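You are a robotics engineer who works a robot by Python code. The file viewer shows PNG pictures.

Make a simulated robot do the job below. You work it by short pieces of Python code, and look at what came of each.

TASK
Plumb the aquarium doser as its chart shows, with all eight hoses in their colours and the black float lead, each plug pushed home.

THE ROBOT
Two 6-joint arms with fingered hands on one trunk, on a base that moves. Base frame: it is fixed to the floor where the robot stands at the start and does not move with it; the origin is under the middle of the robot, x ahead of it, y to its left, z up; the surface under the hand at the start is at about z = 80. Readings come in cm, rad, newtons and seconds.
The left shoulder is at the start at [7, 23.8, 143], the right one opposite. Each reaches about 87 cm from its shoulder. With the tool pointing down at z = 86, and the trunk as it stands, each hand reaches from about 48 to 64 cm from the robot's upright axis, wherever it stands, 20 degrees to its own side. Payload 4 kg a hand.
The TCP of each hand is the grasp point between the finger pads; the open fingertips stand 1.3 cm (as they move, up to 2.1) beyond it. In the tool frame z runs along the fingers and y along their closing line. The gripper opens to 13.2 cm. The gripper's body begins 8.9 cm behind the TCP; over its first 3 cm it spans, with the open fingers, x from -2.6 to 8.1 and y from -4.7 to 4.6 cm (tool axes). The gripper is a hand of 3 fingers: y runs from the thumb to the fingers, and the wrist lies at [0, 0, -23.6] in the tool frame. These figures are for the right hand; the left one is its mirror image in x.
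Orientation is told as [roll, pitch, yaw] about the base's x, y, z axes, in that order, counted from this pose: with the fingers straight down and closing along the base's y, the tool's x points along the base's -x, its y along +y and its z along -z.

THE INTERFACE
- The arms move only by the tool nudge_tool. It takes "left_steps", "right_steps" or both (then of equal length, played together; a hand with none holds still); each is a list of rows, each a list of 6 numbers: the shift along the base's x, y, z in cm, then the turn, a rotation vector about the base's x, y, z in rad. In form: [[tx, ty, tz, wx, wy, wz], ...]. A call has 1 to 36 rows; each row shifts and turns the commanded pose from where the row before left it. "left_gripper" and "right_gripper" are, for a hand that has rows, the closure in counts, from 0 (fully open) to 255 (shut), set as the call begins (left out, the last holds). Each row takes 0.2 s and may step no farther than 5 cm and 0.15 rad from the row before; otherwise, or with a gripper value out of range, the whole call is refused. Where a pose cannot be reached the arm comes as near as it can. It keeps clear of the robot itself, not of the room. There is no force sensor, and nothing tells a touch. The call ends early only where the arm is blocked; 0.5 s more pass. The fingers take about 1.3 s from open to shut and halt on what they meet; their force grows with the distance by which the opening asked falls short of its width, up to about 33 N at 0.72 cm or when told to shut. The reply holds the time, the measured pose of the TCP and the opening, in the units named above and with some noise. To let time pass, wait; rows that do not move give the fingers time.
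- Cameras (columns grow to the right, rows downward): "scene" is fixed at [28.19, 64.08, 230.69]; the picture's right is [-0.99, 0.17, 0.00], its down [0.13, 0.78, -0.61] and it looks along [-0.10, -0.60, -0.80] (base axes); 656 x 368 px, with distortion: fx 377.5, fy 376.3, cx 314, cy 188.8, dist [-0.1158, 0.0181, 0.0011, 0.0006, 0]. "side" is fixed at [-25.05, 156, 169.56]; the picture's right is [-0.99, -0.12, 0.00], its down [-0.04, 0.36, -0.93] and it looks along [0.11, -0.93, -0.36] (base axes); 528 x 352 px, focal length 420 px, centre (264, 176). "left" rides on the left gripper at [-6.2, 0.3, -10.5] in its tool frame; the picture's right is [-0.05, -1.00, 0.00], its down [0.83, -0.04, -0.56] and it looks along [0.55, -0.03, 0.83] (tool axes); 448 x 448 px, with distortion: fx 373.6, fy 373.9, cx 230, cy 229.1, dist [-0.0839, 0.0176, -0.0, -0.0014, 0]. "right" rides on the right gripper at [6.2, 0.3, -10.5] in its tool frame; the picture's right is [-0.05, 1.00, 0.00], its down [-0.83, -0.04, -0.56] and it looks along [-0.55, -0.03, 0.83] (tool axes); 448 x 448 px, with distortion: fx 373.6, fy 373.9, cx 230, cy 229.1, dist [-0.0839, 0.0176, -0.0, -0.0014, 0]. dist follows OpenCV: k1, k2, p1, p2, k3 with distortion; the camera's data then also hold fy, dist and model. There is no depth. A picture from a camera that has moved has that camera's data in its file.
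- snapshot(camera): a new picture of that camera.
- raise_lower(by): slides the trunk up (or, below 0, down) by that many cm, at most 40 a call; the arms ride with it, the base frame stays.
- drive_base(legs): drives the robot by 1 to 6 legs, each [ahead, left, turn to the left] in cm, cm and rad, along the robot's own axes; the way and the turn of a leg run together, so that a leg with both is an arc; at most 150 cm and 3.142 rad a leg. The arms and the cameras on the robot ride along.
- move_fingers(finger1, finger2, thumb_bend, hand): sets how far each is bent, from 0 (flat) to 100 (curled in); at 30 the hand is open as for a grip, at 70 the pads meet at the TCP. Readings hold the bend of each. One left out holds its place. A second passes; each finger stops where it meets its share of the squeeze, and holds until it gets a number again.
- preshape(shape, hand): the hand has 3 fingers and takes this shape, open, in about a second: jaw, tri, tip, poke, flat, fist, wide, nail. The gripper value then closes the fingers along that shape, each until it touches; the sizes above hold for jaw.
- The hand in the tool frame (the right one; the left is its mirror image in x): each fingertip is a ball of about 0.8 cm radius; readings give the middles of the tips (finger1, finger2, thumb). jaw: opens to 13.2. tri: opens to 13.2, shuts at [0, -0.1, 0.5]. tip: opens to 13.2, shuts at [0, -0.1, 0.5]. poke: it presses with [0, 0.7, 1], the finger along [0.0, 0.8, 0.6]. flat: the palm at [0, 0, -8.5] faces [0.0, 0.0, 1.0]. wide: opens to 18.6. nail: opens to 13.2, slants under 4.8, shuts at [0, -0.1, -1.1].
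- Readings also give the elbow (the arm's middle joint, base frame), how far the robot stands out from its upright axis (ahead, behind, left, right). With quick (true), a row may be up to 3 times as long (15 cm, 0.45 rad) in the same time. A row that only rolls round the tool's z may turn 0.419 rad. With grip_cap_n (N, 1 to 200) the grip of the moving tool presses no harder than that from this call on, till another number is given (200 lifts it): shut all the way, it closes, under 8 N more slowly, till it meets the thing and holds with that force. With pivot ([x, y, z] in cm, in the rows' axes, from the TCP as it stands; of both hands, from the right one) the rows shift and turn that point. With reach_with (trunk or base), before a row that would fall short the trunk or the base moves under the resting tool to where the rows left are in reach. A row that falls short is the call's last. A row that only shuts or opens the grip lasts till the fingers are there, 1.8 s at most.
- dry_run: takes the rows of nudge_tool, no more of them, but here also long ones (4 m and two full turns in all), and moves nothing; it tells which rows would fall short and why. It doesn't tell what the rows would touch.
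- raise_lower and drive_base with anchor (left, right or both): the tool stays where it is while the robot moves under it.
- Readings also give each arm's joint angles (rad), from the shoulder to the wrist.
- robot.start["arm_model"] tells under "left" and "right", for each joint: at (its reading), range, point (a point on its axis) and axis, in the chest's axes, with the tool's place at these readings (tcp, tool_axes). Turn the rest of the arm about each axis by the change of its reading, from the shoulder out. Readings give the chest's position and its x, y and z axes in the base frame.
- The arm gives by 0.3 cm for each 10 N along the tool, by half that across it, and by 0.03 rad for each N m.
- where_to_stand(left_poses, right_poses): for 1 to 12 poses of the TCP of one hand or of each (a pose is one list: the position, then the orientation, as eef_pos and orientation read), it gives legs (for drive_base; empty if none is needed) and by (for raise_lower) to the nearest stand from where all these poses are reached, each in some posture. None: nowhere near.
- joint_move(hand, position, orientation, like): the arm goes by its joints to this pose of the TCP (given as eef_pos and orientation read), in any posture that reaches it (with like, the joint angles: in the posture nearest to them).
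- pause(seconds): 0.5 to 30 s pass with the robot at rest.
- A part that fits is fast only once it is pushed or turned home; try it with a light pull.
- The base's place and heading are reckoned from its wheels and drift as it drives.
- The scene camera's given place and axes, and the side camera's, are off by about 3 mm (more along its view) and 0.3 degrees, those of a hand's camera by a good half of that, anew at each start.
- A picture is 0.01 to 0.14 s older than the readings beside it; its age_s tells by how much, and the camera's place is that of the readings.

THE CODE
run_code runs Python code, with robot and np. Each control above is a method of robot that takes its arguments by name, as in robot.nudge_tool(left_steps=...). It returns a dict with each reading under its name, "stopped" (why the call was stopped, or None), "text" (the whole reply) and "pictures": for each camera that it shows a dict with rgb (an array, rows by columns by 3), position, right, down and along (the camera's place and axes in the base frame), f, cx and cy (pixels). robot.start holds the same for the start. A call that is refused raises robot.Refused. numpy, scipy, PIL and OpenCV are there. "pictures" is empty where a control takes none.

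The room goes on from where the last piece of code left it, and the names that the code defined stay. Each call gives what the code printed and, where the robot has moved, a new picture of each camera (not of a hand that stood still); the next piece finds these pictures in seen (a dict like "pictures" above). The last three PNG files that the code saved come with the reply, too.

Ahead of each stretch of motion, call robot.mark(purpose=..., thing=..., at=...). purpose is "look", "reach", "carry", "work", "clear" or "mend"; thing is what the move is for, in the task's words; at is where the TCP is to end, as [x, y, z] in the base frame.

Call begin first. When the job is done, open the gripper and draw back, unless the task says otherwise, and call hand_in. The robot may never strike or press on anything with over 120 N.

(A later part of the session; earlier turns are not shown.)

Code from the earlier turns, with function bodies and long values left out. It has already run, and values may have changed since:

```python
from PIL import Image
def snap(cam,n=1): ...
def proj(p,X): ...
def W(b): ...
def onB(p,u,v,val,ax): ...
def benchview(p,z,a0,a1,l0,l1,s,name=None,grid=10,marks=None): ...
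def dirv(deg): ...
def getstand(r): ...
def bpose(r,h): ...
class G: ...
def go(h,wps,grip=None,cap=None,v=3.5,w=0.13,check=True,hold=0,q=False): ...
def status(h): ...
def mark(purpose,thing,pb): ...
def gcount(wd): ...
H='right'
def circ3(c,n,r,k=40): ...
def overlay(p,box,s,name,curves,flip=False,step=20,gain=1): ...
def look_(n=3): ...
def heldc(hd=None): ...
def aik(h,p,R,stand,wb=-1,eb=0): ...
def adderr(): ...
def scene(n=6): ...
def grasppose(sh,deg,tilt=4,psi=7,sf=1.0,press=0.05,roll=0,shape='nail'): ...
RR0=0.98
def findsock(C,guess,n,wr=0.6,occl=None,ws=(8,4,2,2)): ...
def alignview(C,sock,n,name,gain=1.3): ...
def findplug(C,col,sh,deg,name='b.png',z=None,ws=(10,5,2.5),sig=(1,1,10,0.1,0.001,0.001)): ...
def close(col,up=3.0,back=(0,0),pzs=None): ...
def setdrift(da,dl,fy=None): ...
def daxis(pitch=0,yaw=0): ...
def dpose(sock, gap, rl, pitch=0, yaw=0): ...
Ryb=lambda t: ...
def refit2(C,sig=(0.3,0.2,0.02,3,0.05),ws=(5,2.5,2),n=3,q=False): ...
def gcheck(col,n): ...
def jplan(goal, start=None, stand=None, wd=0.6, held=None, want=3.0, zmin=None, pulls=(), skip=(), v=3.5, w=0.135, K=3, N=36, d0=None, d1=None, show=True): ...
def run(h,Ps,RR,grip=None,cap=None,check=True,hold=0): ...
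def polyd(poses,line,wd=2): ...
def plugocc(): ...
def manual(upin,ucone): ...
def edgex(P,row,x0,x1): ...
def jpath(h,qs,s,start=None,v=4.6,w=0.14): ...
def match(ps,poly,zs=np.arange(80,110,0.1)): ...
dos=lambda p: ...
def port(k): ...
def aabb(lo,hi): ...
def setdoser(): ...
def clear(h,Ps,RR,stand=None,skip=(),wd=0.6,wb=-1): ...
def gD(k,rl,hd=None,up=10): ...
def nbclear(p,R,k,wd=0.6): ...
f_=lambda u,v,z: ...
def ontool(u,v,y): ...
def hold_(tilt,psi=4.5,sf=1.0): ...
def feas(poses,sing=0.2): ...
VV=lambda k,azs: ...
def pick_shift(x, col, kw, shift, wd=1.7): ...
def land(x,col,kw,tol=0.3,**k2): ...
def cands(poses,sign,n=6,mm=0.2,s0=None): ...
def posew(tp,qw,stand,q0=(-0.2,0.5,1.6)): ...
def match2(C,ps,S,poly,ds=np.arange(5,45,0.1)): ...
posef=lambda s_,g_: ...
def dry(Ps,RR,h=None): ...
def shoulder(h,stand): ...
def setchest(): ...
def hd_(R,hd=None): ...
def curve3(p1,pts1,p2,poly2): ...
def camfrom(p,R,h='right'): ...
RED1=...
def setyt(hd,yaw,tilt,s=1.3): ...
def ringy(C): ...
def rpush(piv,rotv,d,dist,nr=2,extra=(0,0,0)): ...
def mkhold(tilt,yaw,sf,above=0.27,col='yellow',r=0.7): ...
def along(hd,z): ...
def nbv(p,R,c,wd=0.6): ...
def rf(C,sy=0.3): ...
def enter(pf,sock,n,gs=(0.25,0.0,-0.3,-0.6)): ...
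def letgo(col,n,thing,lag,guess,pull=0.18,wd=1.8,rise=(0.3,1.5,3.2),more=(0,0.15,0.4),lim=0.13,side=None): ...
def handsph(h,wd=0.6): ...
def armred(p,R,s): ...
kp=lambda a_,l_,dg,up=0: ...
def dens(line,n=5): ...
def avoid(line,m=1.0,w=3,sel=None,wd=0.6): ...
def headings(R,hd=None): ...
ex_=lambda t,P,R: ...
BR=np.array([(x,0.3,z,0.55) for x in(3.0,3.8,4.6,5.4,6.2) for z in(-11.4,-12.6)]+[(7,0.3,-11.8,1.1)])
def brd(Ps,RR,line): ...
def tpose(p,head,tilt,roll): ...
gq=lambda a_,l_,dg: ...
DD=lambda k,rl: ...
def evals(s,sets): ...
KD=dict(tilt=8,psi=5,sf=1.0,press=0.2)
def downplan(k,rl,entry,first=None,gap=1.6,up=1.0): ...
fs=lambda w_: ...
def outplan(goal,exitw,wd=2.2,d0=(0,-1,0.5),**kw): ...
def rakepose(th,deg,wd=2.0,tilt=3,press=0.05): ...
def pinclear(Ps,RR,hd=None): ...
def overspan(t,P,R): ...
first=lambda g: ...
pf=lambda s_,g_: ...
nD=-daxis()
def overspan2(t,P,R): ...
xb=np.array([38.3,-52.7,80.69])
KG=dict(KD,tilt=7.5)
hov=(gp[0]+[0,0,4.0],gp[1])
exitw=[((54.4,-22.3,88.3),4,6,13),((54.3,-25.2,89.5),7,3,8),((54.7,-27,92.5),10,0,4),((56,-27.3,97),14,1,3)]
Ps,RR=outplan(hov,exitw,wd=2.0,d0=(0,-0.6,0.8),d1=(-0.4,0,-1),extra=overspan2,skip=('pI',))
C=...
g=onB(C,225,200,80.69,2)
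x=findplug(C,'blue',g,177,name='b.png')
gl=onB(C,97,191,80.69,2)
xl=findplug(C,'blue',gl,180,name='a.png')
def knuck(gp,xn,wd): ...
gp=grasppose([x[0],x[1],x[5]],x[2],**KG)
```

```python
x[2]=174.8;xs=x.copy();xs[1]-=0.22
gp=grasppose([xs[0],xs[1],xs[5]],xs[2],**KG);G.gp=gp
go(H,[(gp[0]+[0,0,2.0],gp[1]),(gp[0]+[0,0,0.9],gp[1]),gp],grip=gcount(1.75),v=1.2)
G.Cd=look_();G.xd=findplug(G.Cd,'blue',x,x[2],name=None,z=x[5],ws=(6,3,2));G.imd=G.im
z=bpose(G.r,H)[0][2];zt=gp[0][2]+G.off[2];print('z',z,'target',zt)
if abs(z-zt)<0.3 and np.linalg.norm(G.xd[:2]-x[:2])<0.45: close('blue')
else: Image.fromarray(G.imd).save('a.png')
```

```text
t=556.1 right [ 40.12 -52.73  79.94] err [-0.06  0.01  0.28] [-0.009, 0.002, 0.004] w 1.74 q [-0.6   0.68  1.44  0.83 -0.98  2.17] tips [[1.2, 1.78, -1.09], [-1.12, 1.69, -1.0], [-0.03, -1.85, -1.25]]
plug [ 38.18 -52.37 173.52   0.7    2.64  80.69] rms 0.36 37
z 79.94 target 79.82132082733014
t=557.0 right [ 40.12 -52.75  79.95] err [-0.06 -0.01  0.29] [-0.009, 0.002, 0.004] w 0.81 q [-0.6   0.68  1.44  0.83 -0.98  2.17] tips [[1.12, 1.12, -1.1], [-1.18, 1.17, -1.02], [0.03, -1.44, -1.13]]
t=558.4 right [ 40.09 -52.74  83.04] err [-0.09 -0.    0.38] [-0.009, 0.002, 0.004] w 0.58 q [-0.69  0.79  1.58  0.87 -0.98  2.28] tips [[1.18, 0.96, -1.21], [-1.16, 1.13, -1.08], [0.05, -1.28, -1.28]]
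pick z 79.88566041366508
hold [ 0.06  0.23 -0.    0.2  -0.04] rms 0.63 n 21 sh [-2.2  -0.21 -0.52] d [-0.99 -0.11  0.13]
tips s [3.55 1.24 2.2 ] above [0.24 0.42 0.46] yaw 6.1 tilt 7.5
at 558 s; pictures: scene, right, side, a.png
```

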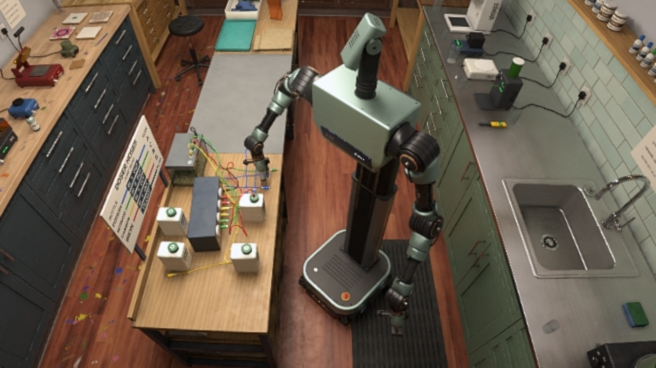

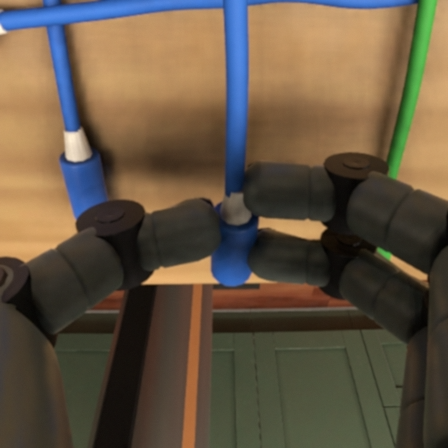

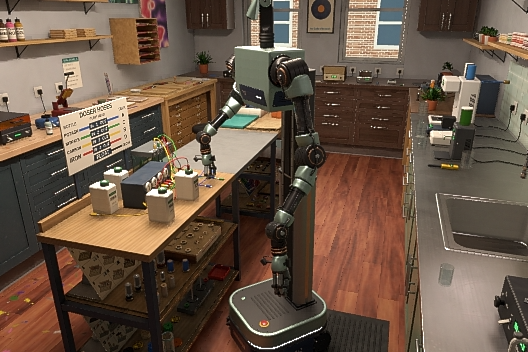

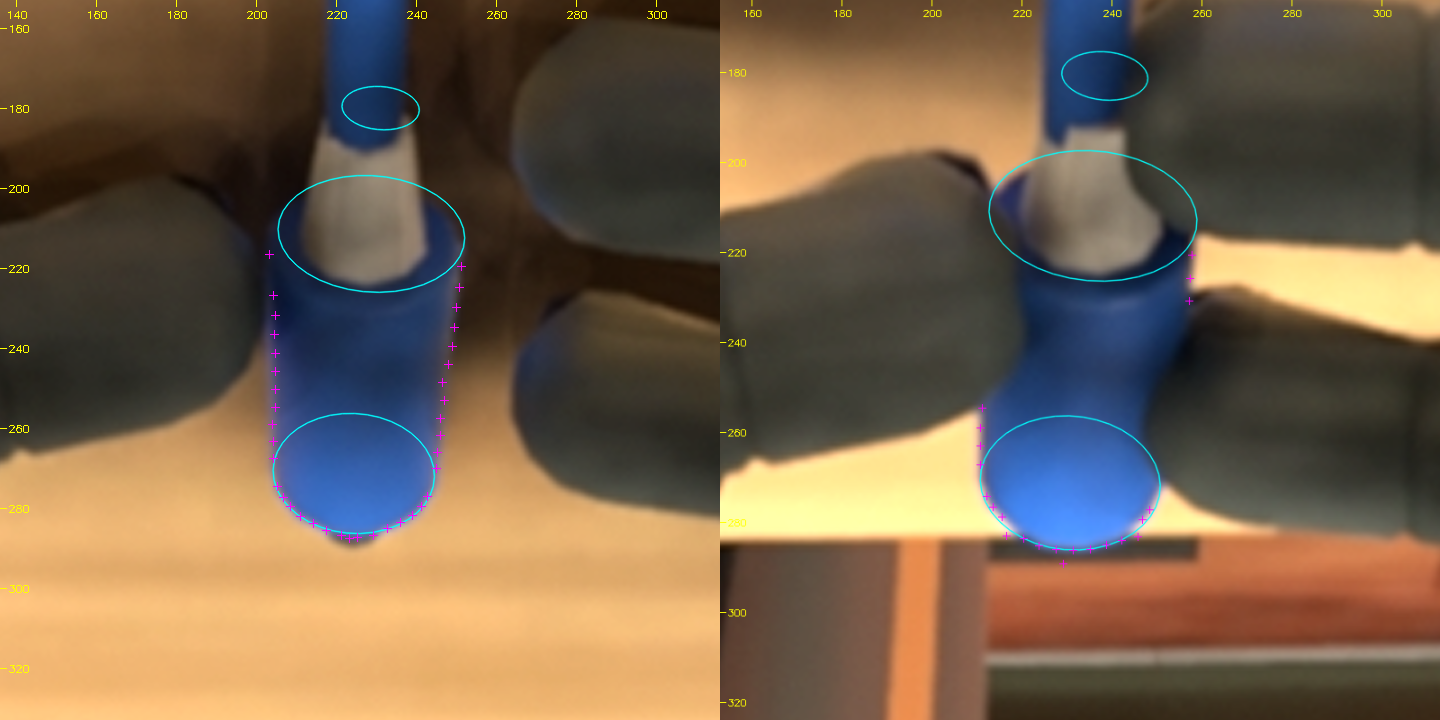

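```python
C=look_(8);refit2(C)
overlay(C,np.array([180,150,290,310]),6,'a.png',heldc(),gain=1.2)
st=getstand(G.r);s_out1=np.array([58.82,-22.1,85.2])+(port('out1')-port('in2'));print(s_out1,port('out1'))
for rl in (10,12,14,16,18):
    g=dpose(s_out1,-1,rl);print(rl,nbclear(g[0]+G.off,g[1],'in2'),nbclear(g[0]+G.off,g[1],'in2',1.8),aik(H,g[0],g[1],st,-1)[:2],clear(H,[g[0]],[g[1]],skip=('pI',)),brd([g[0]],[g[1]],RED1+G.dr),polyd([g],RED1+G.dr,0.6))
print(BR)
```

```text
refit2 [ 0.09  0.    0.   -0.21] dpitch -4.4 res -0.20 sh [-2.28 -0.22 -0.39]
tips s [3.66 1.38 2.33] above [0.08 0.43 0.4 ] yaw 6.3 tilt 11.9
[ 58.43 -18.47  85.2 ] [ 58.31 -18.35  85.25]
10 -0.14 -0.21 (array([ 0.3 ,  0.06,  1.02, -0.22, -1.25, -0.96]), np.float64(0.3787931284941971)) {'FL': (3.9, 0, 26), 'heads': (0.5, 0, 18), 'doser': (0.36, 0, 1)} [-0.3] [0.1]
12 -0.01 -0.1 (array([ 0.32,  0.05,  0.99, -0.26, -1.26, -0.95]), np.float64(0.34565754534952975)) {'FL': (3.6, 0, 26), 'heads': (0.49, 0, 18), 'doser': (0.36, 0, 1)} [-0.2] [0.]
14 0.11 0.0 (array([ 0.34,  0.04,  0.95, -0.3 , -1.27, -0.94]), np.float64(0.309199339140123)) {'FL': (3.2, 0, 26), 'table': (3.9, 0, 0), 'heads': (0.49, 0, 18), 'doser': (0.36, 0, 1)} [-0.1] [0.]
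16 0.23 0.11 (array([ 0.36,  0.03,  0.91, -0.34, -1.28, -0.93]), np.float64(0.2690210984177247)) {'FL': (2.8, 0, 26), 'table': (3.9, 0, 0), 'heads': (0.48, 0, 18), 'doser': (0.36, 0, 1)} [-0.2] [0.]
18 0.35 0.22 (array([ 0.39,  0.02,  0.86, -0.37, -1.29, -0.92]), np.float64(0.2245756268610647)) {'FL': (2.4, 0, 26), 'table': (3.8, 0, 4), 'heads': (0.47, 0, 18), 'doser': (0.36, 0, 1)} [-0.4] [0.1]
[[  3.     0.3  -11.4    0.55]
 [  3.     0.3  -12.6    0.55]
 [  3.8    0.3  -11.4    0.55]
 [  3.8    0.3  -12.6    0.55]
 [  4.6    0.3  -11.4    0.55]
 [  4.6    0.3  -12.6    0.55]
 [  5.4    0.3  -11.4    0.55]
 [  5.4    0.3  -12.6    0.55]
 [  6.2    0.3  -11.4    0.55]
 [  6.2    0.3  -12.6    0.55]
 [  7.     0.3  -11.8    1.1 ]]
at 558 s; pictures: a.png
```

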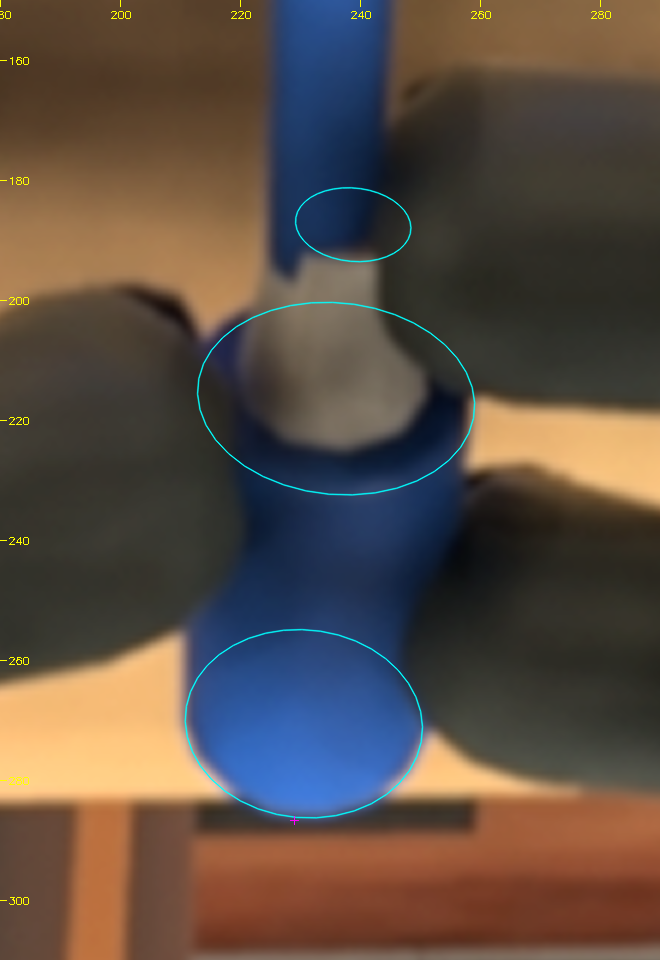

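```python
G.hold=along(G.hold,-0.45);manual(229.8,235.5);rf(C)
setdrift(0.22,-2.08);print(port('in2'),port('out1'))
entry=[((55.9,-27.2,97),14,1,3),((54.1,-26.9,92),10,0,4),((53.7,-24.7,88.8),7,4,9),((53.5,-21.3,87.6),4,8,14),((53.4,-18.3,86.4),2,10,17)]
def overspan3(t,P,R):
    need=np.interp(P[:,1],[-53,-51,-46,-34,-29],[80,92,99,100,96.5])
    amin=np.interp(P[:,1],[-53,-47,-40,-30],[36,46,53,55])
    return np.r_[np.clip(need-P[:,2],0,None)*0.7,np.clip(amin-P[:,0],0,None)*0.7,np.clip(P[:,2]-103,0,None)*0.5,np.clip(P[:,0]-57.5,0,None)*1.0]
first=lambda g:jplan(g,d0=(0.2,0,1),d1=(0,0.6,-0.8),extra=overspan3,skip=('pI',),show=False)
Ps,RR=downplan('out1',18,entry,first,gap=1.5,up=0.6)
print(pinclear(Ps,RR)[-14:]);print(np.round(headings(RR)).tolist());print([nbclear(p+G.off,R,'in2') for p,R in zip(Ps[-6:],RR[-6:])])
```

```text
manual [0.   0.03]
tips s [3.58 1.28 2.3 ] above [0.03 0.38 0.35] yaw 4.8 tilt 11.9
refit2 [-0.01  0.02  0.   -0.15] dpitch -0.3 res -0.03 sh [-2.22 -0.19 -0.44]
tips s [3.57 1.28 2.29] above [0.02 0.39 0.35] yaw 5.0 tilt 12.2
[ 58.82 -22.09  85.25] [ 58.43 -18.46  85.25]
rows 35 minmargin 0.25@20 maxstep 0.17 endq [ 0.3  -0.02  1.01 -0.41 -1.35 -0.9 ] elbowz 117 {'FL': (1.8, 34, 26), 'FR': (2.2, 29, 0), 'cFR': (3.5, 30, 33), 'table': (3.6, 0, 0), 'heads': (2.1, 32, 5), 'doser': (2.87, 34, 1)}
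bracket [21.2 19.9 18.4 16.8 15.3 13.9 12.5 11.4 10.4  9.6  9.2  9.1  9.1  9.2  9.3  9.3  9.2  8.9  8.6  8.3  7.9  7.4  6.9  6.4  5.9  5.5  5.3  2.9  0.9
  0.5  1.  -0.   0.8  1.7  2. ] hand [16.7 16.  15.4 14.8 14.3 13.4 12.1 11.  10.   9.3  9.1  9.2  9.4  9.6  9.6  9.6  9.4  9.2  8.8  8.4  8.   7.6  6.7  5.8  5.   4.3  4.1  2.8  1.
  0.3  0.7 -0.4 -0.8 -1.1 -1.6]
[[40.4, -52.7, 83.5], [40.7, -52.7, 85.0], [41.0, -52.6, 86.5], [41.3, -52.3, 88.0], [41.7, -52.0, 89.5], [42.2, -51.5, 91.0], [42.8, -50.8, 92.4], [43.6, -49.9, 93.9], [44.6, -48.9, 95.4], [45.7, -47.8, 96.8], [46.8, -46.6, 98.1], [48.1, -45.4, 99.3], [49.3, -44.2, 100.3], [50.5, -42.9, 101.1], [51.6, -41.6, 101.6], [52.6, -40.3, 101.9], [53.4, -38.9, 101.9], [54.2, -37.5, 101.8], [54.7, -36.1, 101.6], [55.1, -34.8, 101.2], [55.5, -33.6, 100.7], [55.7, -32.5, 100.2], [55.9, -31.7, 99.6], [56.0, -30.9, 98.9], [56.1, -30.2, 98.1], [56.1, -29.6, 97.4], [56.1, -29.3, 97.0], [55.1, -29.2, 94.6], [54.4, -29.0, 92.4], [54.1, -28.2, 90.2], [53.9, -26.4, 88.6], [53.7, -24.0, 87.8], [53.6, -21.6, 87.0], [53.6, -19.9, 86.0], [53.9, -19.0, 84.8]]
[6.8 6.1 5.3 4.5 3.7 3.3 1.6 1.  1.2 1.2 1.1 1.4 1.7 1.4]
[179.0, -174.0, -166.0, -159.0, -151.0, -144.0, -136.0, -129.0, -122.0, -114.0, -107.0, -99.0, -92.0, -84.0, -77.0, -69.0, -62.0, -55.0, -47.0, -40.0, -32.0, -25.0, -17.0, -10.0, -3.0, 5.0, 8.0, 6.0, 4.0, 2.0, 0.0, -1.0, -3.0, -1.0, 4.0]
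[5.69, 3.72, 2.68, 2.51, 2.68, 1.97]
at 558 s; pictures: none, as the robot has not moved
```

```python
mark('carry','blue hose plug to OUT 1',dpose(port('out1'),0,18)[0])
if dry(Ps,RR):
    run(H,Ps[:27],RR[:27]);status(H);adderr();PP=(Ps[27:],RR[27:])
    C=look_(4);rf(C);overlay(C,np.array([0,0,448,448]),2,'a.png',heldc(),step=50)
    S=scene(6);overlay(S,np.array([170,130,300,280]),6,'b.png',[]);Sd=snap('side',6);overlay(Sd,np.array([100,110,240,230]),7,'c.png',[])
```

```text
t=564.3 right [ 56.2  -29.46  97.37] err [ 0.08 -0.18  0.37] [0.013, 0.001, 0.003] w 0.58 q [ 0.05  0.5   1.66  0.45 -1.7  -1.03] tips [[1.18, 0.96, -1.21], [-1.16, 1.13, -1.08], [0.05, -1.28, -1.28]]
refit2 [-0.05 -0.    0.   -0.11] dpitch -1.6 res -0.13 sh [-2.17 -0.19 -0.41]
tips s [3.53 1.25 2.25] above [-0.04  0.39  0.32] yaw 5.0 tilt 13.8
at 566 s; pictures: scene, right, side, a.png, b.png, c.png
```

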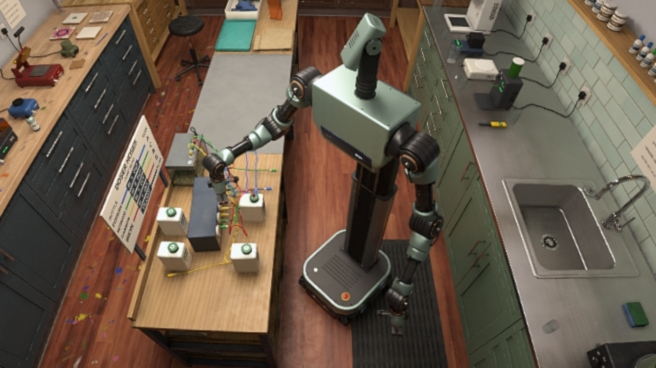

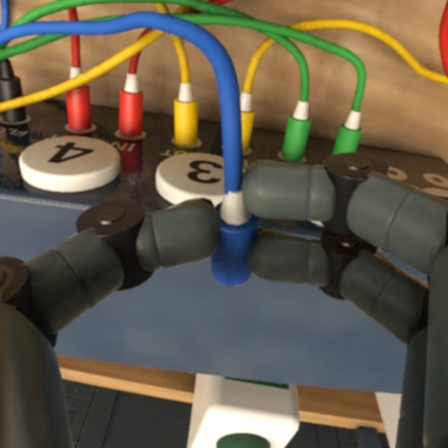

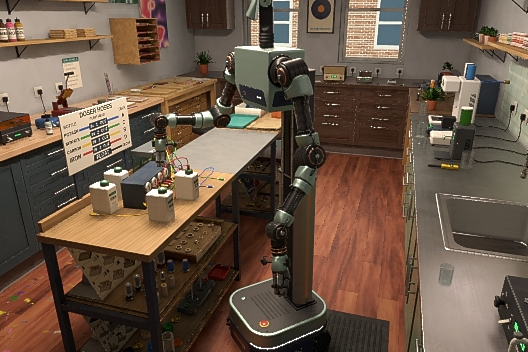

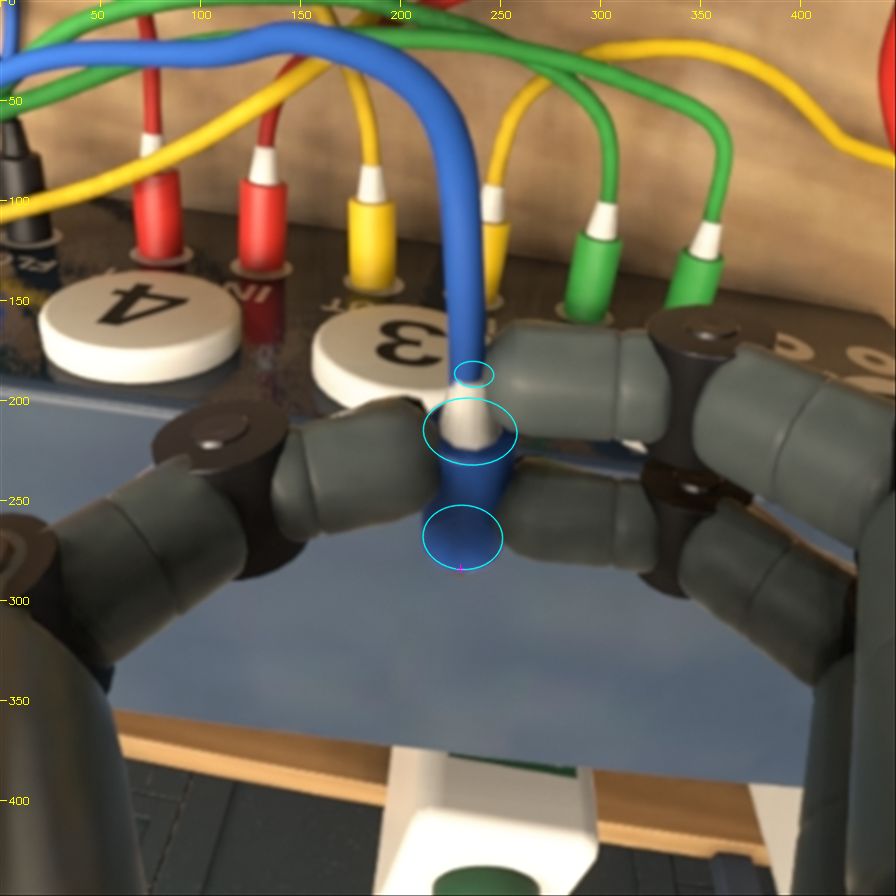

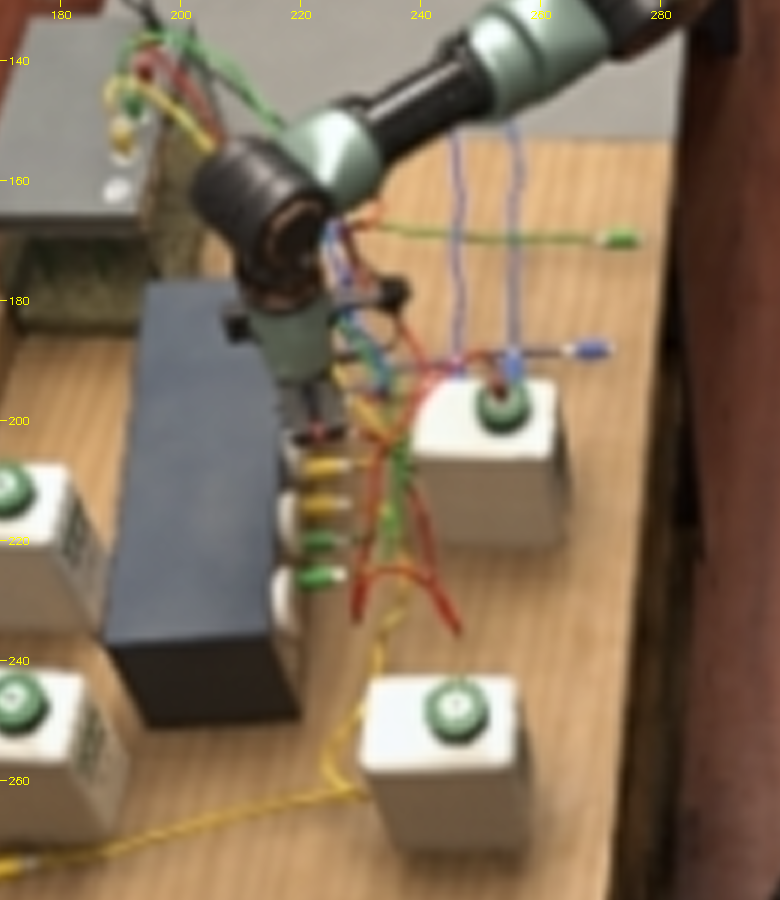

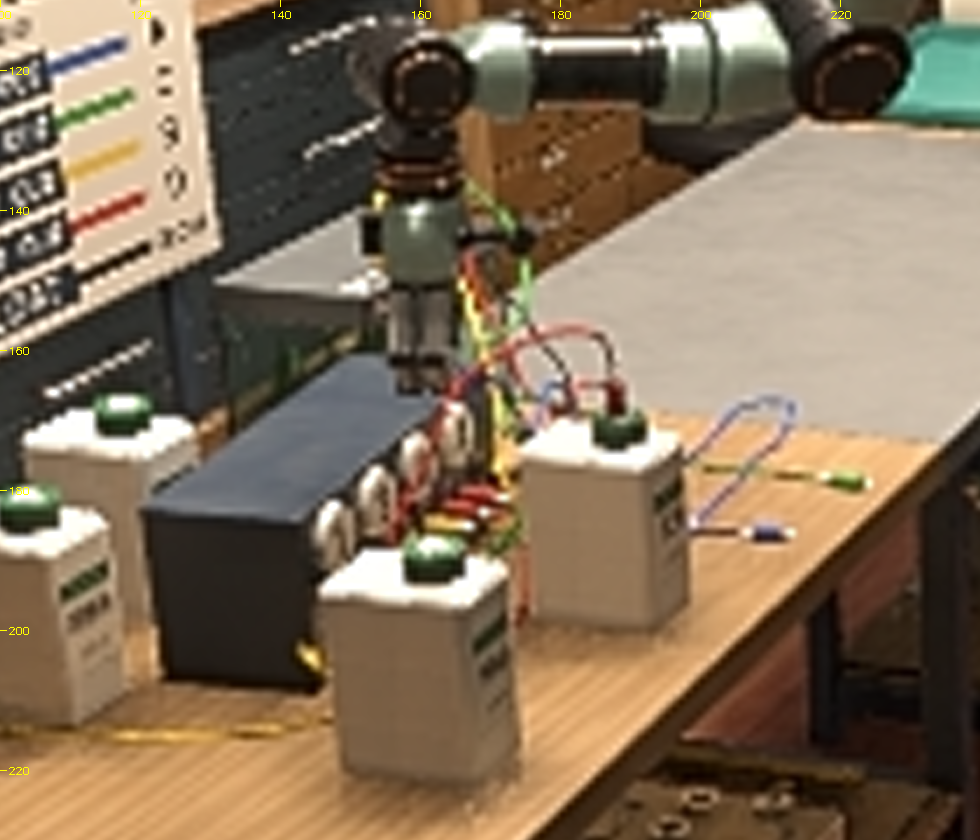

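```python
Ps,RR=downplan('out1',18,entry[1:],None,gap=1.4,up=0.6);print(pinclear(Ps,RR))
if G.pc>1.0 and dry(Ps,RR):
    run(H,Ps,RR);status(H);adderr()
    C=look_(6);rf(C);s,E=findsock(C,port('out1'),nD,wr=0.6,occl=plugocc());alignview(C,s,nD,'a.png')
    overlay(C,np.array([0,0,448,448]),2,'b.png',[proj(C,circ3(W(s),W(nD),RR0))],step=50)
    Sd=snap('side',6);overlay(Sd,np.array([100,110,240,230]),7,'c.png',[])
```

```text
rows 8 minmargin 0.33@0 maxstep 0.20 endq [ 0.29 -0.02  1.03 -0.43 -1.33 -0.89] elbowz 117 {'FL': (1.8, 7, 26), 'FR': (2.2, 2, 0), 'cFR': (3.8, 3, 33), 'heads': (2.07, 5, 5), 'doser': (2.76, 7, 1)}
bracket [3.7 1.2 0.5 1.  0.2 1.4 2.1 2.2] hand [ 3.6  1.3  0.2  0.5 -0.7 -1.  -1.4 -1.7]
[[55.4, -29.3, 95.5], [54.5, -29.1, 92.8], [54.1, -28.2, 90.2], [53.9, -26.1, 88.4], [53.7, -23.3, 87.6], [53.6, -20.6, 86.5], [53.8, -19.2, 85.3], [54.0, -19.0, 84.8]]
[2.  1.  1.2 1.2 1.1 1.8 1.5 1.3]
t=567.6 right [ 54.07 -19.08  84.9 ] err [ 0.04 -0.07  0.12] [0.012, 0.008, 0.002] w 0.57 q [ 0.28 -0.02  1.04 -0.41 -1.33 -0.91] tips [[1.18, 0.96, -1.21], [-1.16, 1.13, -1.08], [0.05, -1.28, -1.28]]
refit2 [0.03 0.01 0.   0.  ] dpitch 1.8 res 0.26 sh [-2.21 -0.19 -0.45]
tips s [3.57 1.28 2.28] above [0.02 0.39 0.35] yaw 5.1 tilt 12.1
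ring [ 58.43 -18.52  85.45   0.97] by radius [ 58.6  -18.53  85.34] res 0.05 n 35
gap 1.45 miss [-0.01  0.12  0.57]
at 568 s; pictures: scene, right, side, a.png, b.png, c.png
```

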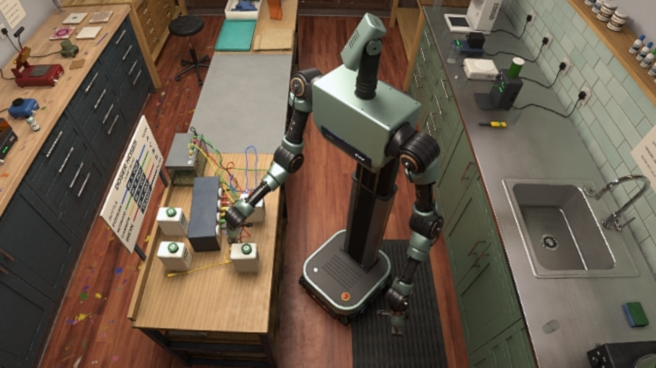

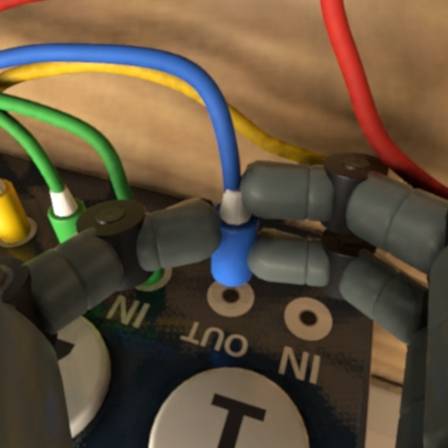

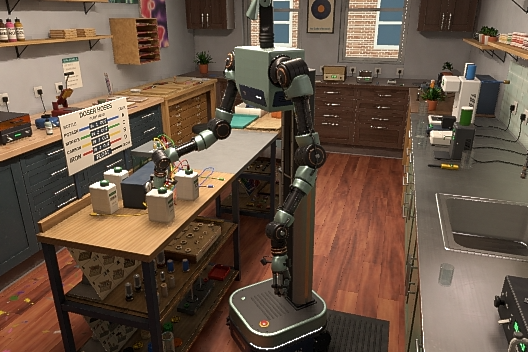

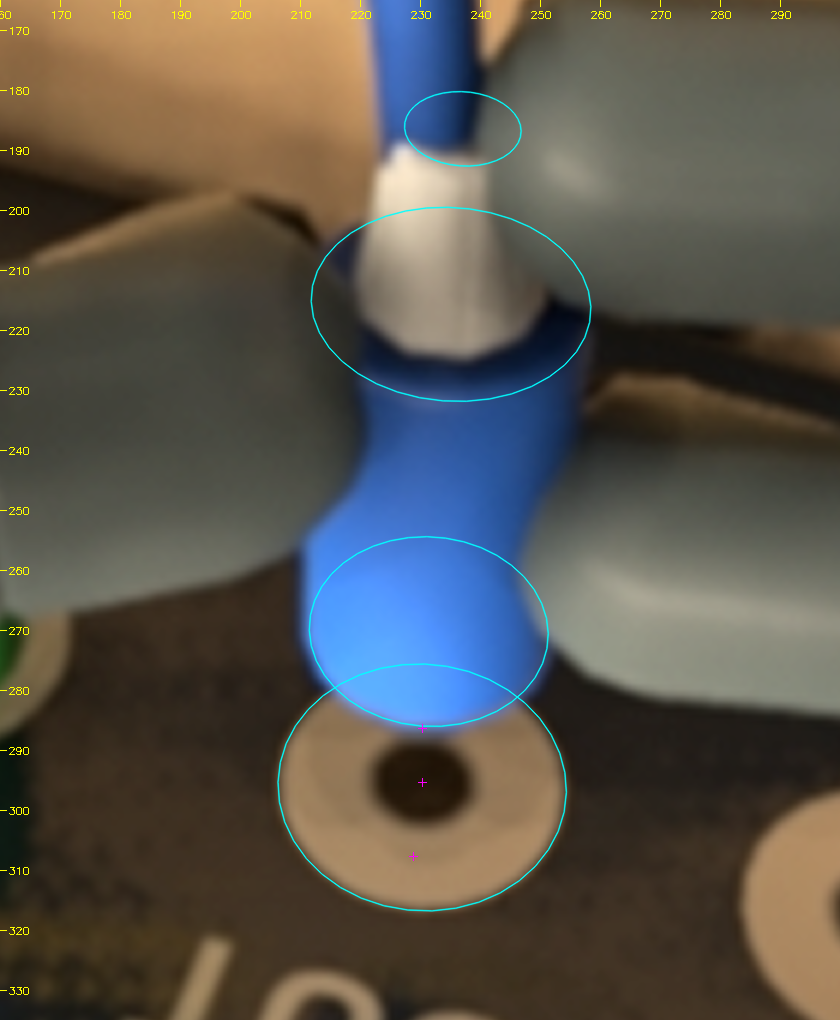

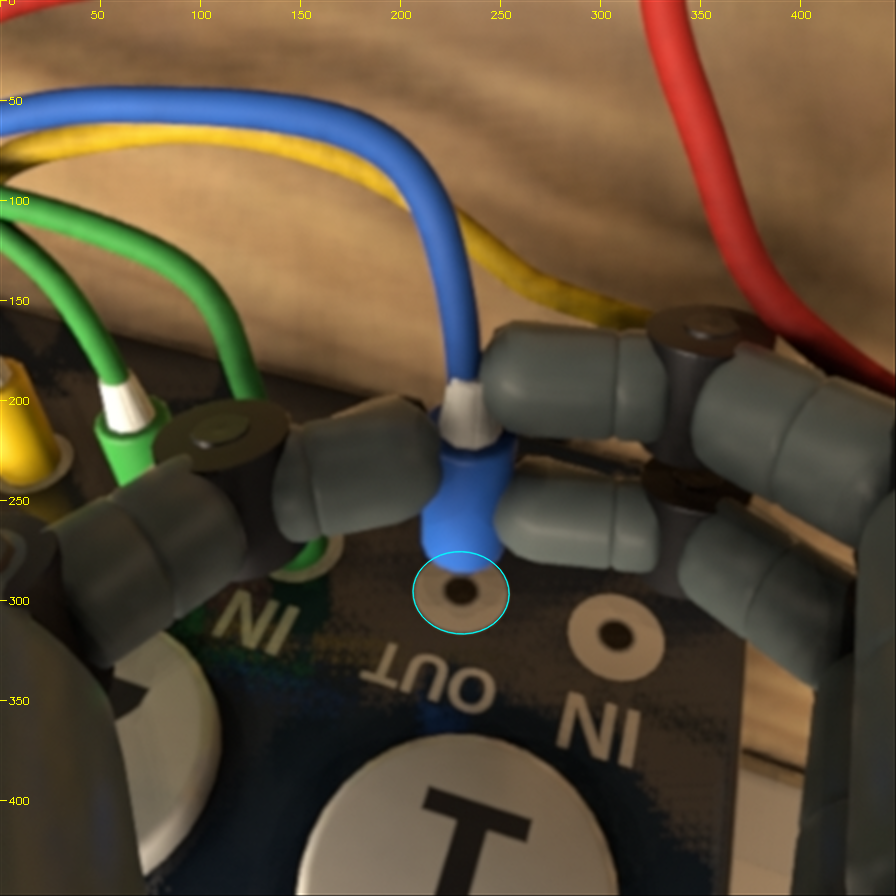

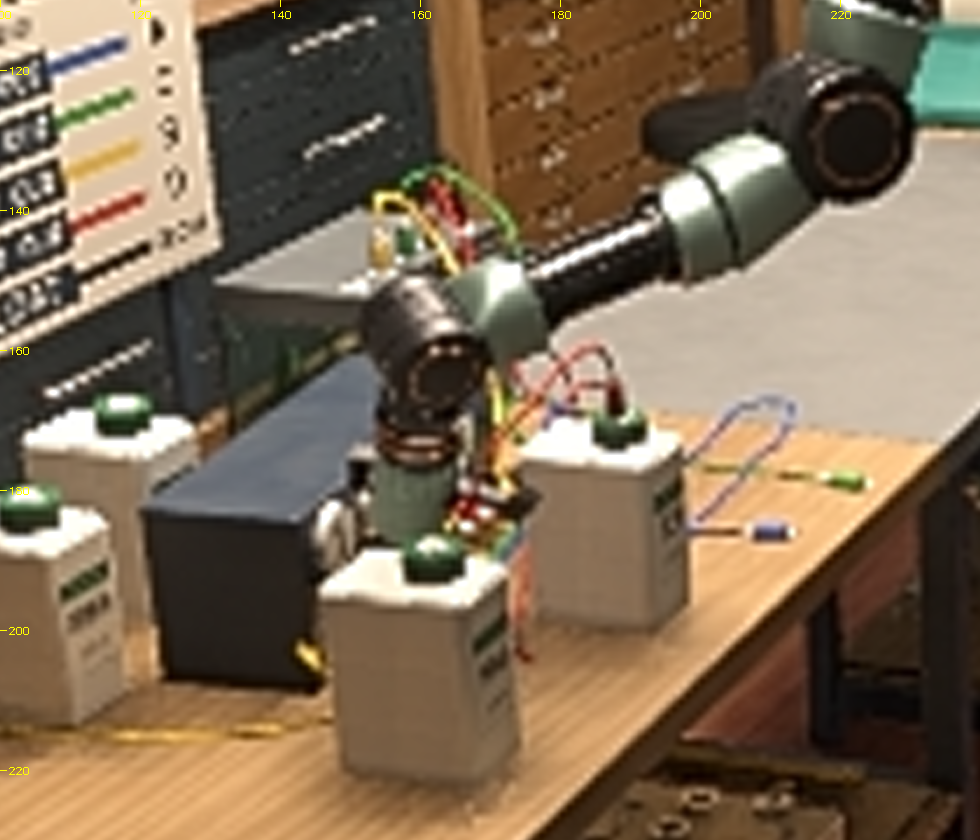

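```python
manual(230.2,234);rf(C);sock=s.copy();sock[2]-=0.08;print(sock)
RL=18;a=pf(sock,0.5);go(H,[a],v=0.8,w=0.05);adderr()
C=look_(6);rf(C);s,E=findsock(C,sock,nD,wr=0.8,occl=plugocc());alignview(C,s,nD,'a.png');print(s)
```

```text
manual [-0.02  0.02]
tips s [3.55 1.26 2.3 ] above [0.02 0.39 0.35] yaw 4.1 tilt 12.1
refit2 [-0.01  0.03  0.   -0.23] dpitch -0.4 res 0.02 sh [-2.21 -0.18 -0.44]
tips s [3.55 1.26 2.3 ] above [0.01 0.39 0.34] yaw 4.3 tilt 12.5
[ 58.53 -18.53  85.3 ]
t=568.4 right [ 55.06 -19.02  84.28] err [ 0.09 -0.02  0.02] [0.019, -0.0, 0.002] w 0.57 q [ 0.33  0.    0.97 -0.38 -1.31 -0.89] tips [[1.18, 0.96, -1.21], [-1.16, 1.13, -1.08], [0.05, -1.28, -1.28]]
refit2 [-0.01 -0.    0.   -0.32] dpitch 0.4 res 0.06 sh [-2.22 -0.18 -0.45]
tips s [3.56 1.27 2.29] above [0.02 0.39 0.35] yaw 4.7 tilt 12.1
ring [ 58.53 -18.53  85.24   0.98] by radius [ 58.5  -18.52  85.26] res 0.11 n 34
gap 0.47 miss [ 0.   -0.02  0.09]
[ 58.51 -18.52  85.25]
at 569 s; pictures: scene, right, side, a.png
```

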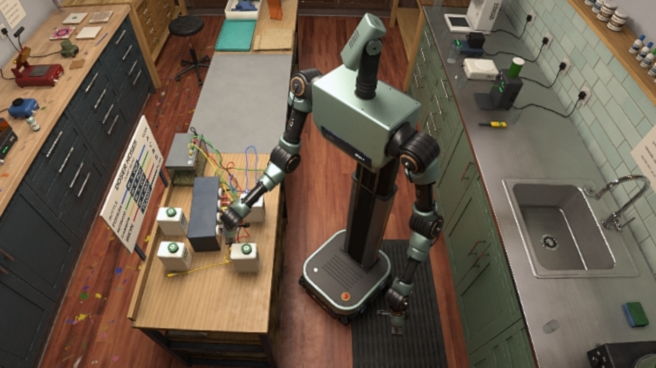

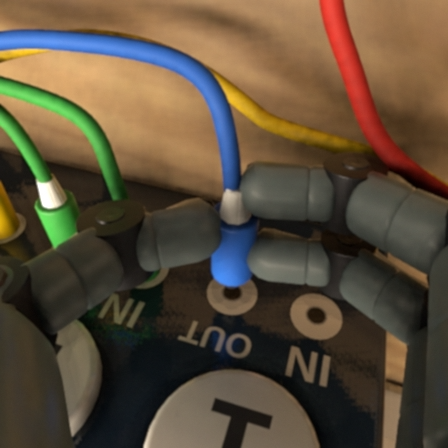

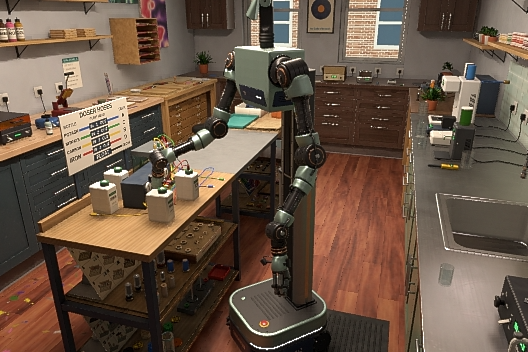

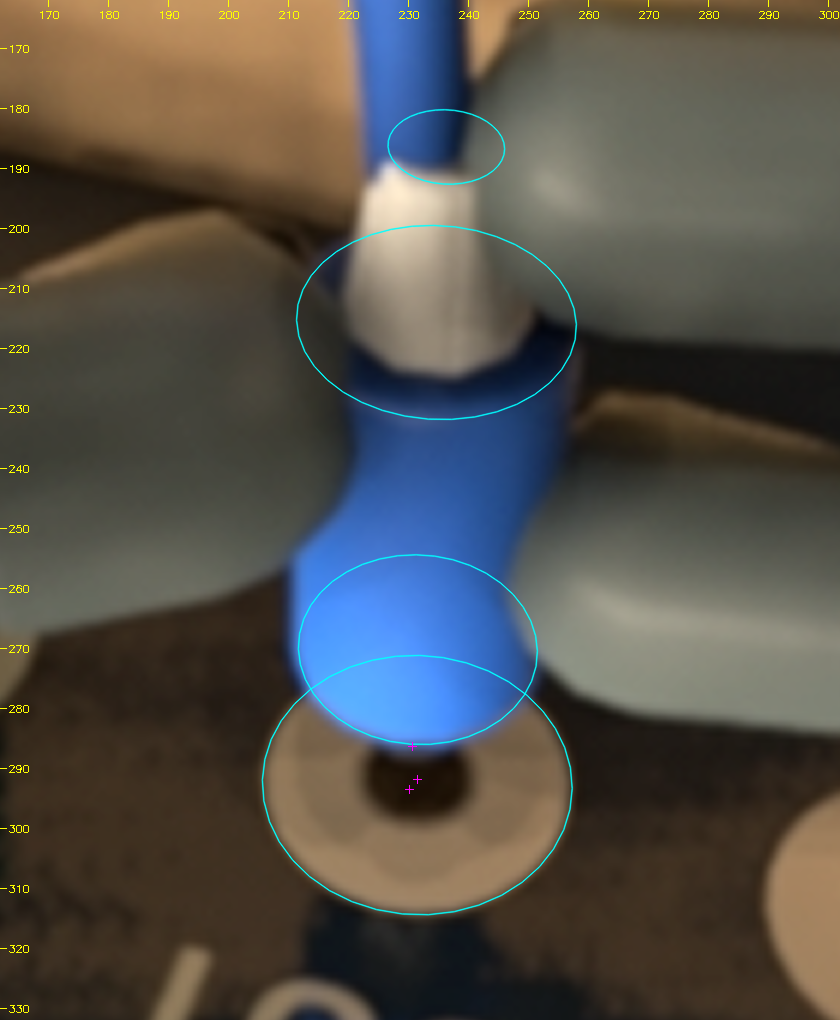

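```python
manual(230.2,234.5);sock=s.copy()
mon=lambda:(lambda S_:[edgex(S_,215,186,200),edgex(S_,232,183,197),edgex(S_,180,188,202)])(scene(10))
print(mon())
mark('work','blue hose plug into OUT 1',pf(sock,-1)[0])
C,s,gap,miss=enter(pf,sock,nD);print(gap,miss)
```

```text
manual [-0.03  0.01]
tips s [3.56 1.26 2.3 ] above [0.02 0.39 0.35] yaw 4.3 tilt 12.1
[189.45, 187.54, 193.59]
t=570.0 right [ 55.98 -18.89  84.19] err [-0.04 -0.    0.  ] [0.017, 0.007, 0.001] w 0.57 q [ 0.36  0.01  0.91 -0.36 -1.3  -0.89] tips [[1.18, 0.96, -1.21], [-1.16, 1.13, -1.08], [0.05, -1.28, -1.28]]
refit2 [-0.02  0.03  0.   -0.27] dpitch -0.5 res -0.07 sh [-2.2  -0.18 -0.44]
tips s [3.55 1.26 2.29] above [0.   0.39 0.34] yaw 4.5 tilt 12.6
ring [ 58.51 -18.43  85.37   0.96] by radius [ 58.74 -18.46  85.21] res 0.13 n 29
gap -0.40 miss [ 0.   -0.04 -0.01]
slip [0.01 0.03 0.01] lag 0.19
-0.3976683692704671 [ 0.   -0.04 -0.02]
at 570 s; pictures: scene, right, side, b.png
```

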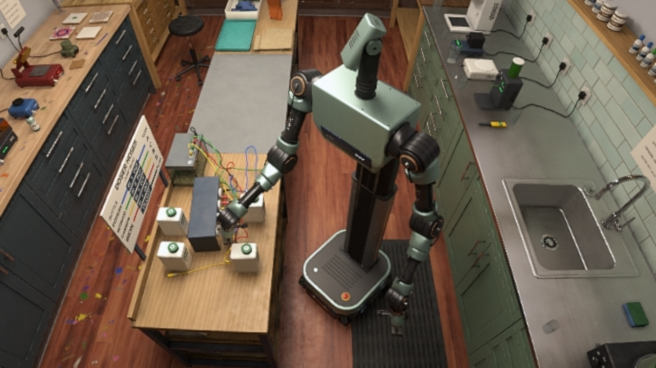

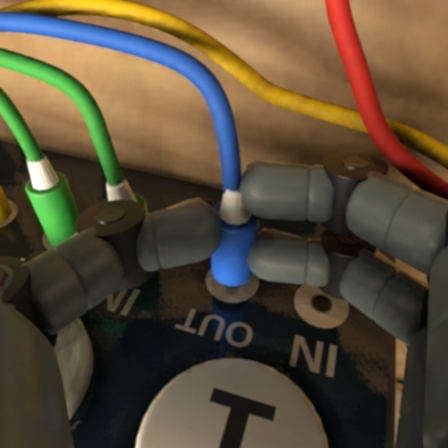

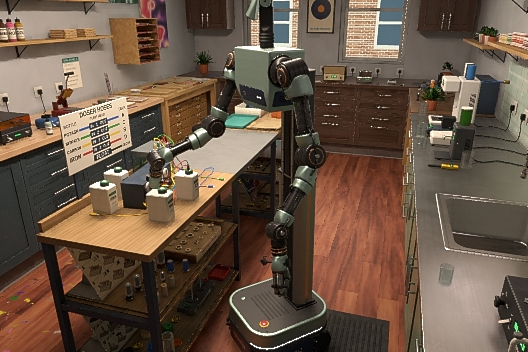

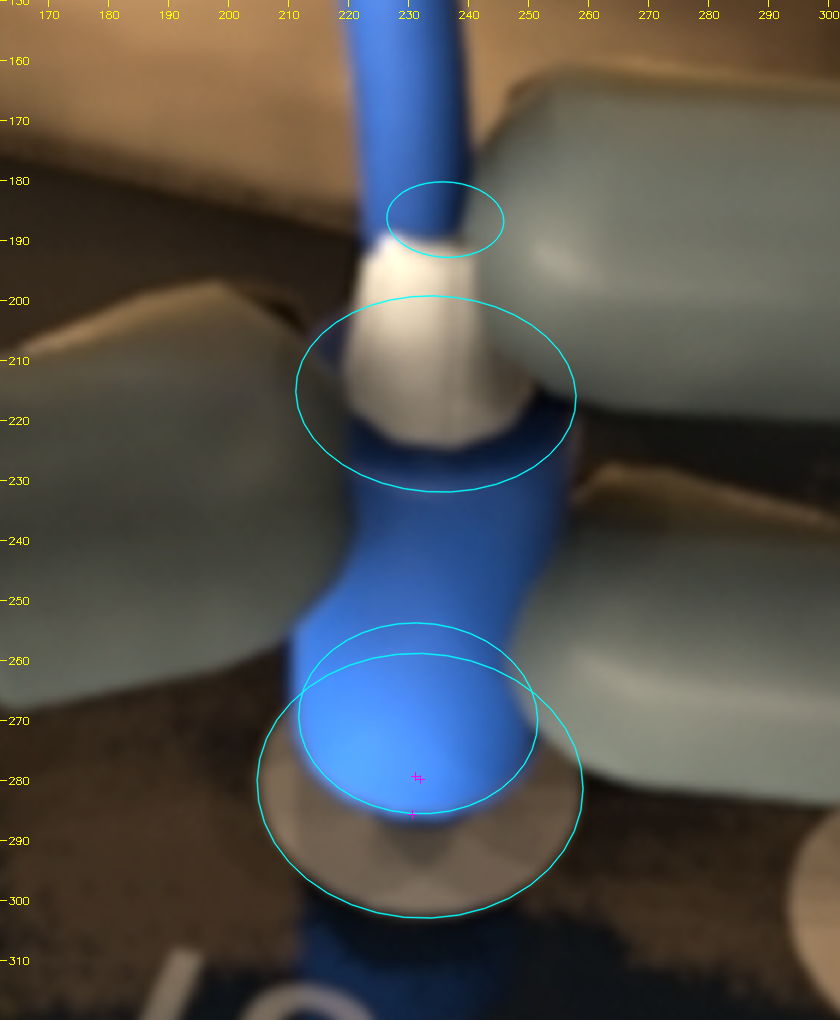

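```python
p,R=G.cmd[H];dw=R@G.hold['d'];rot=np.cross(dw,daxis());print(np.degrees(rot))
rpush(s,rot*0.5,daxis(),0.82,nr=3)
C,xr,y=gcheck('blue',nD);print('lag',(xr[:3]-sock)@daxis(),mon())
```

```text
[ 0.03 -0.42  0.42]
t=571.2 right [ 56.45 -18.93  84.28] err [-0.39 -0.1   0.1 ] [0.016, 0.011, 0.004] w 0.55 q [ 0.39  0.02  0.87 -0.36 -1.28 -0.9 ] tips [[1.18, 0.96, -1.21], [-1.16, 1.13, -1.08], [0.05, -1.28, -1.28]]
refit2 [-0.06 -0.01  0.   -0.78] dpitch -1.7 res -0.15 sh [-2.13 -0.19 -0.41]
tips s [3.5  1.23 2.22] above [-0.06  0.4   0.32] yaw 5.3 tilt 14.4
ring [ 58.94 -18.41  85.4    0.97] gap 0.361 lat 0.033 r 0.695 yaw 1.6 rms 0.33
lag 0.4335036730005307 [189.46, 187.57, 193.61]
at 572 s; pictures: scene, right, side, a.png
```

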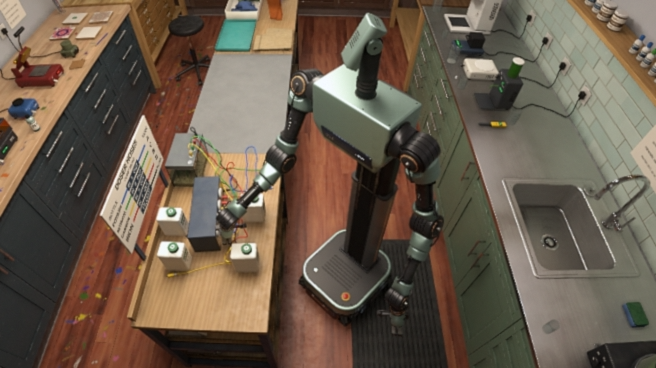

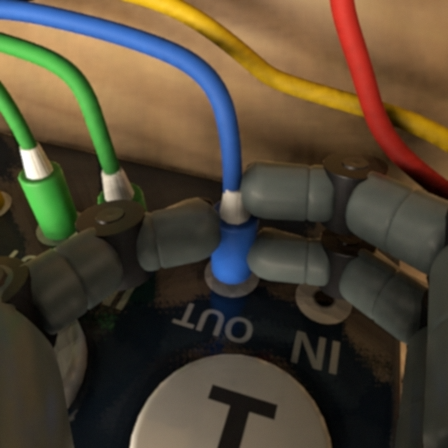

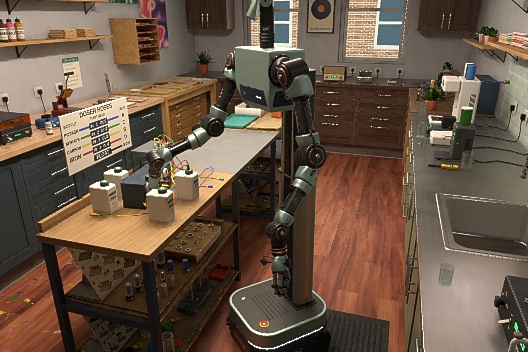

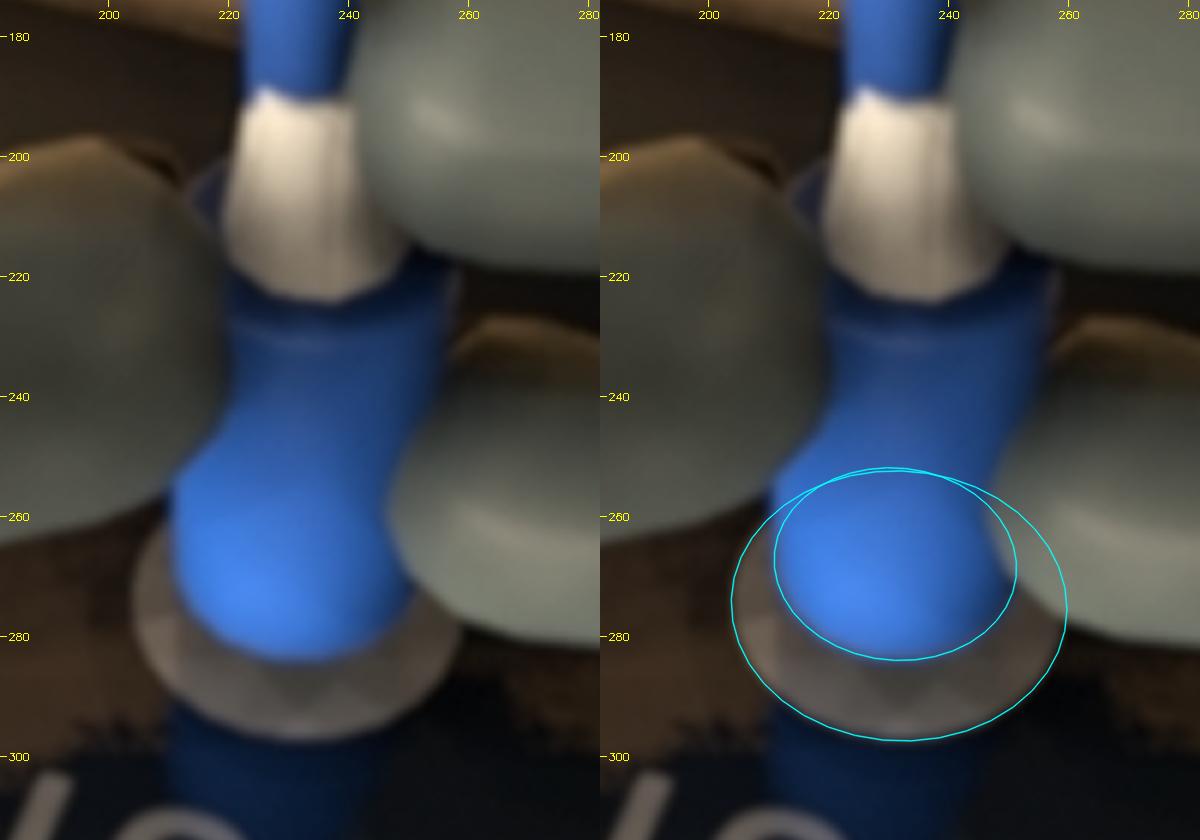

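```python
p,R=G.cmd[H];dw=R@G.hold['d'];rot=np.cross(dw,daxis());print(np.degrees(rot))
rot[2]=np.radians(1.3)
rpush(xr[:3],rot,daxis(),0.3,nr=2)
C,xr,y=gcheck('blue',nD);print('lag',(xr[:3]-sock)@daxis(),mon())
```

```text
[ 0.11 -1.6   1.48]
t=572.4 right [ 56.87 -19.    84.17] err [-0.31 -0.14  0.05] [0.011, 0.01, 0.001] w 0.55 q [ 0.37  0.02  0.89 -0.39 -1.26 -0.9 ] tips [[1.18, 0.96, -1.21], [-1.14, 1.06, -0.94], [0.05, -1.28, -1.28]]
refit2 [-0.02  0.    0.   -0.08] dpitch -0.7 res -0.05 sh [-2.11 -0.18 -0.39]
tips s [3.48 1.19 2.21] above [-0.08  0.26  0.31] yaw 5.4 tilt 15.0
ring [ 59.23 -18.43  85.22   1.  ] gap 0.163 lat 0.042 r 0.691 yaw 0.4 rms 0.25
lag 0.7275484872556152 [189.46, 187.56, 193.58]
at 572 s; pictures: scene, side, a.png
```

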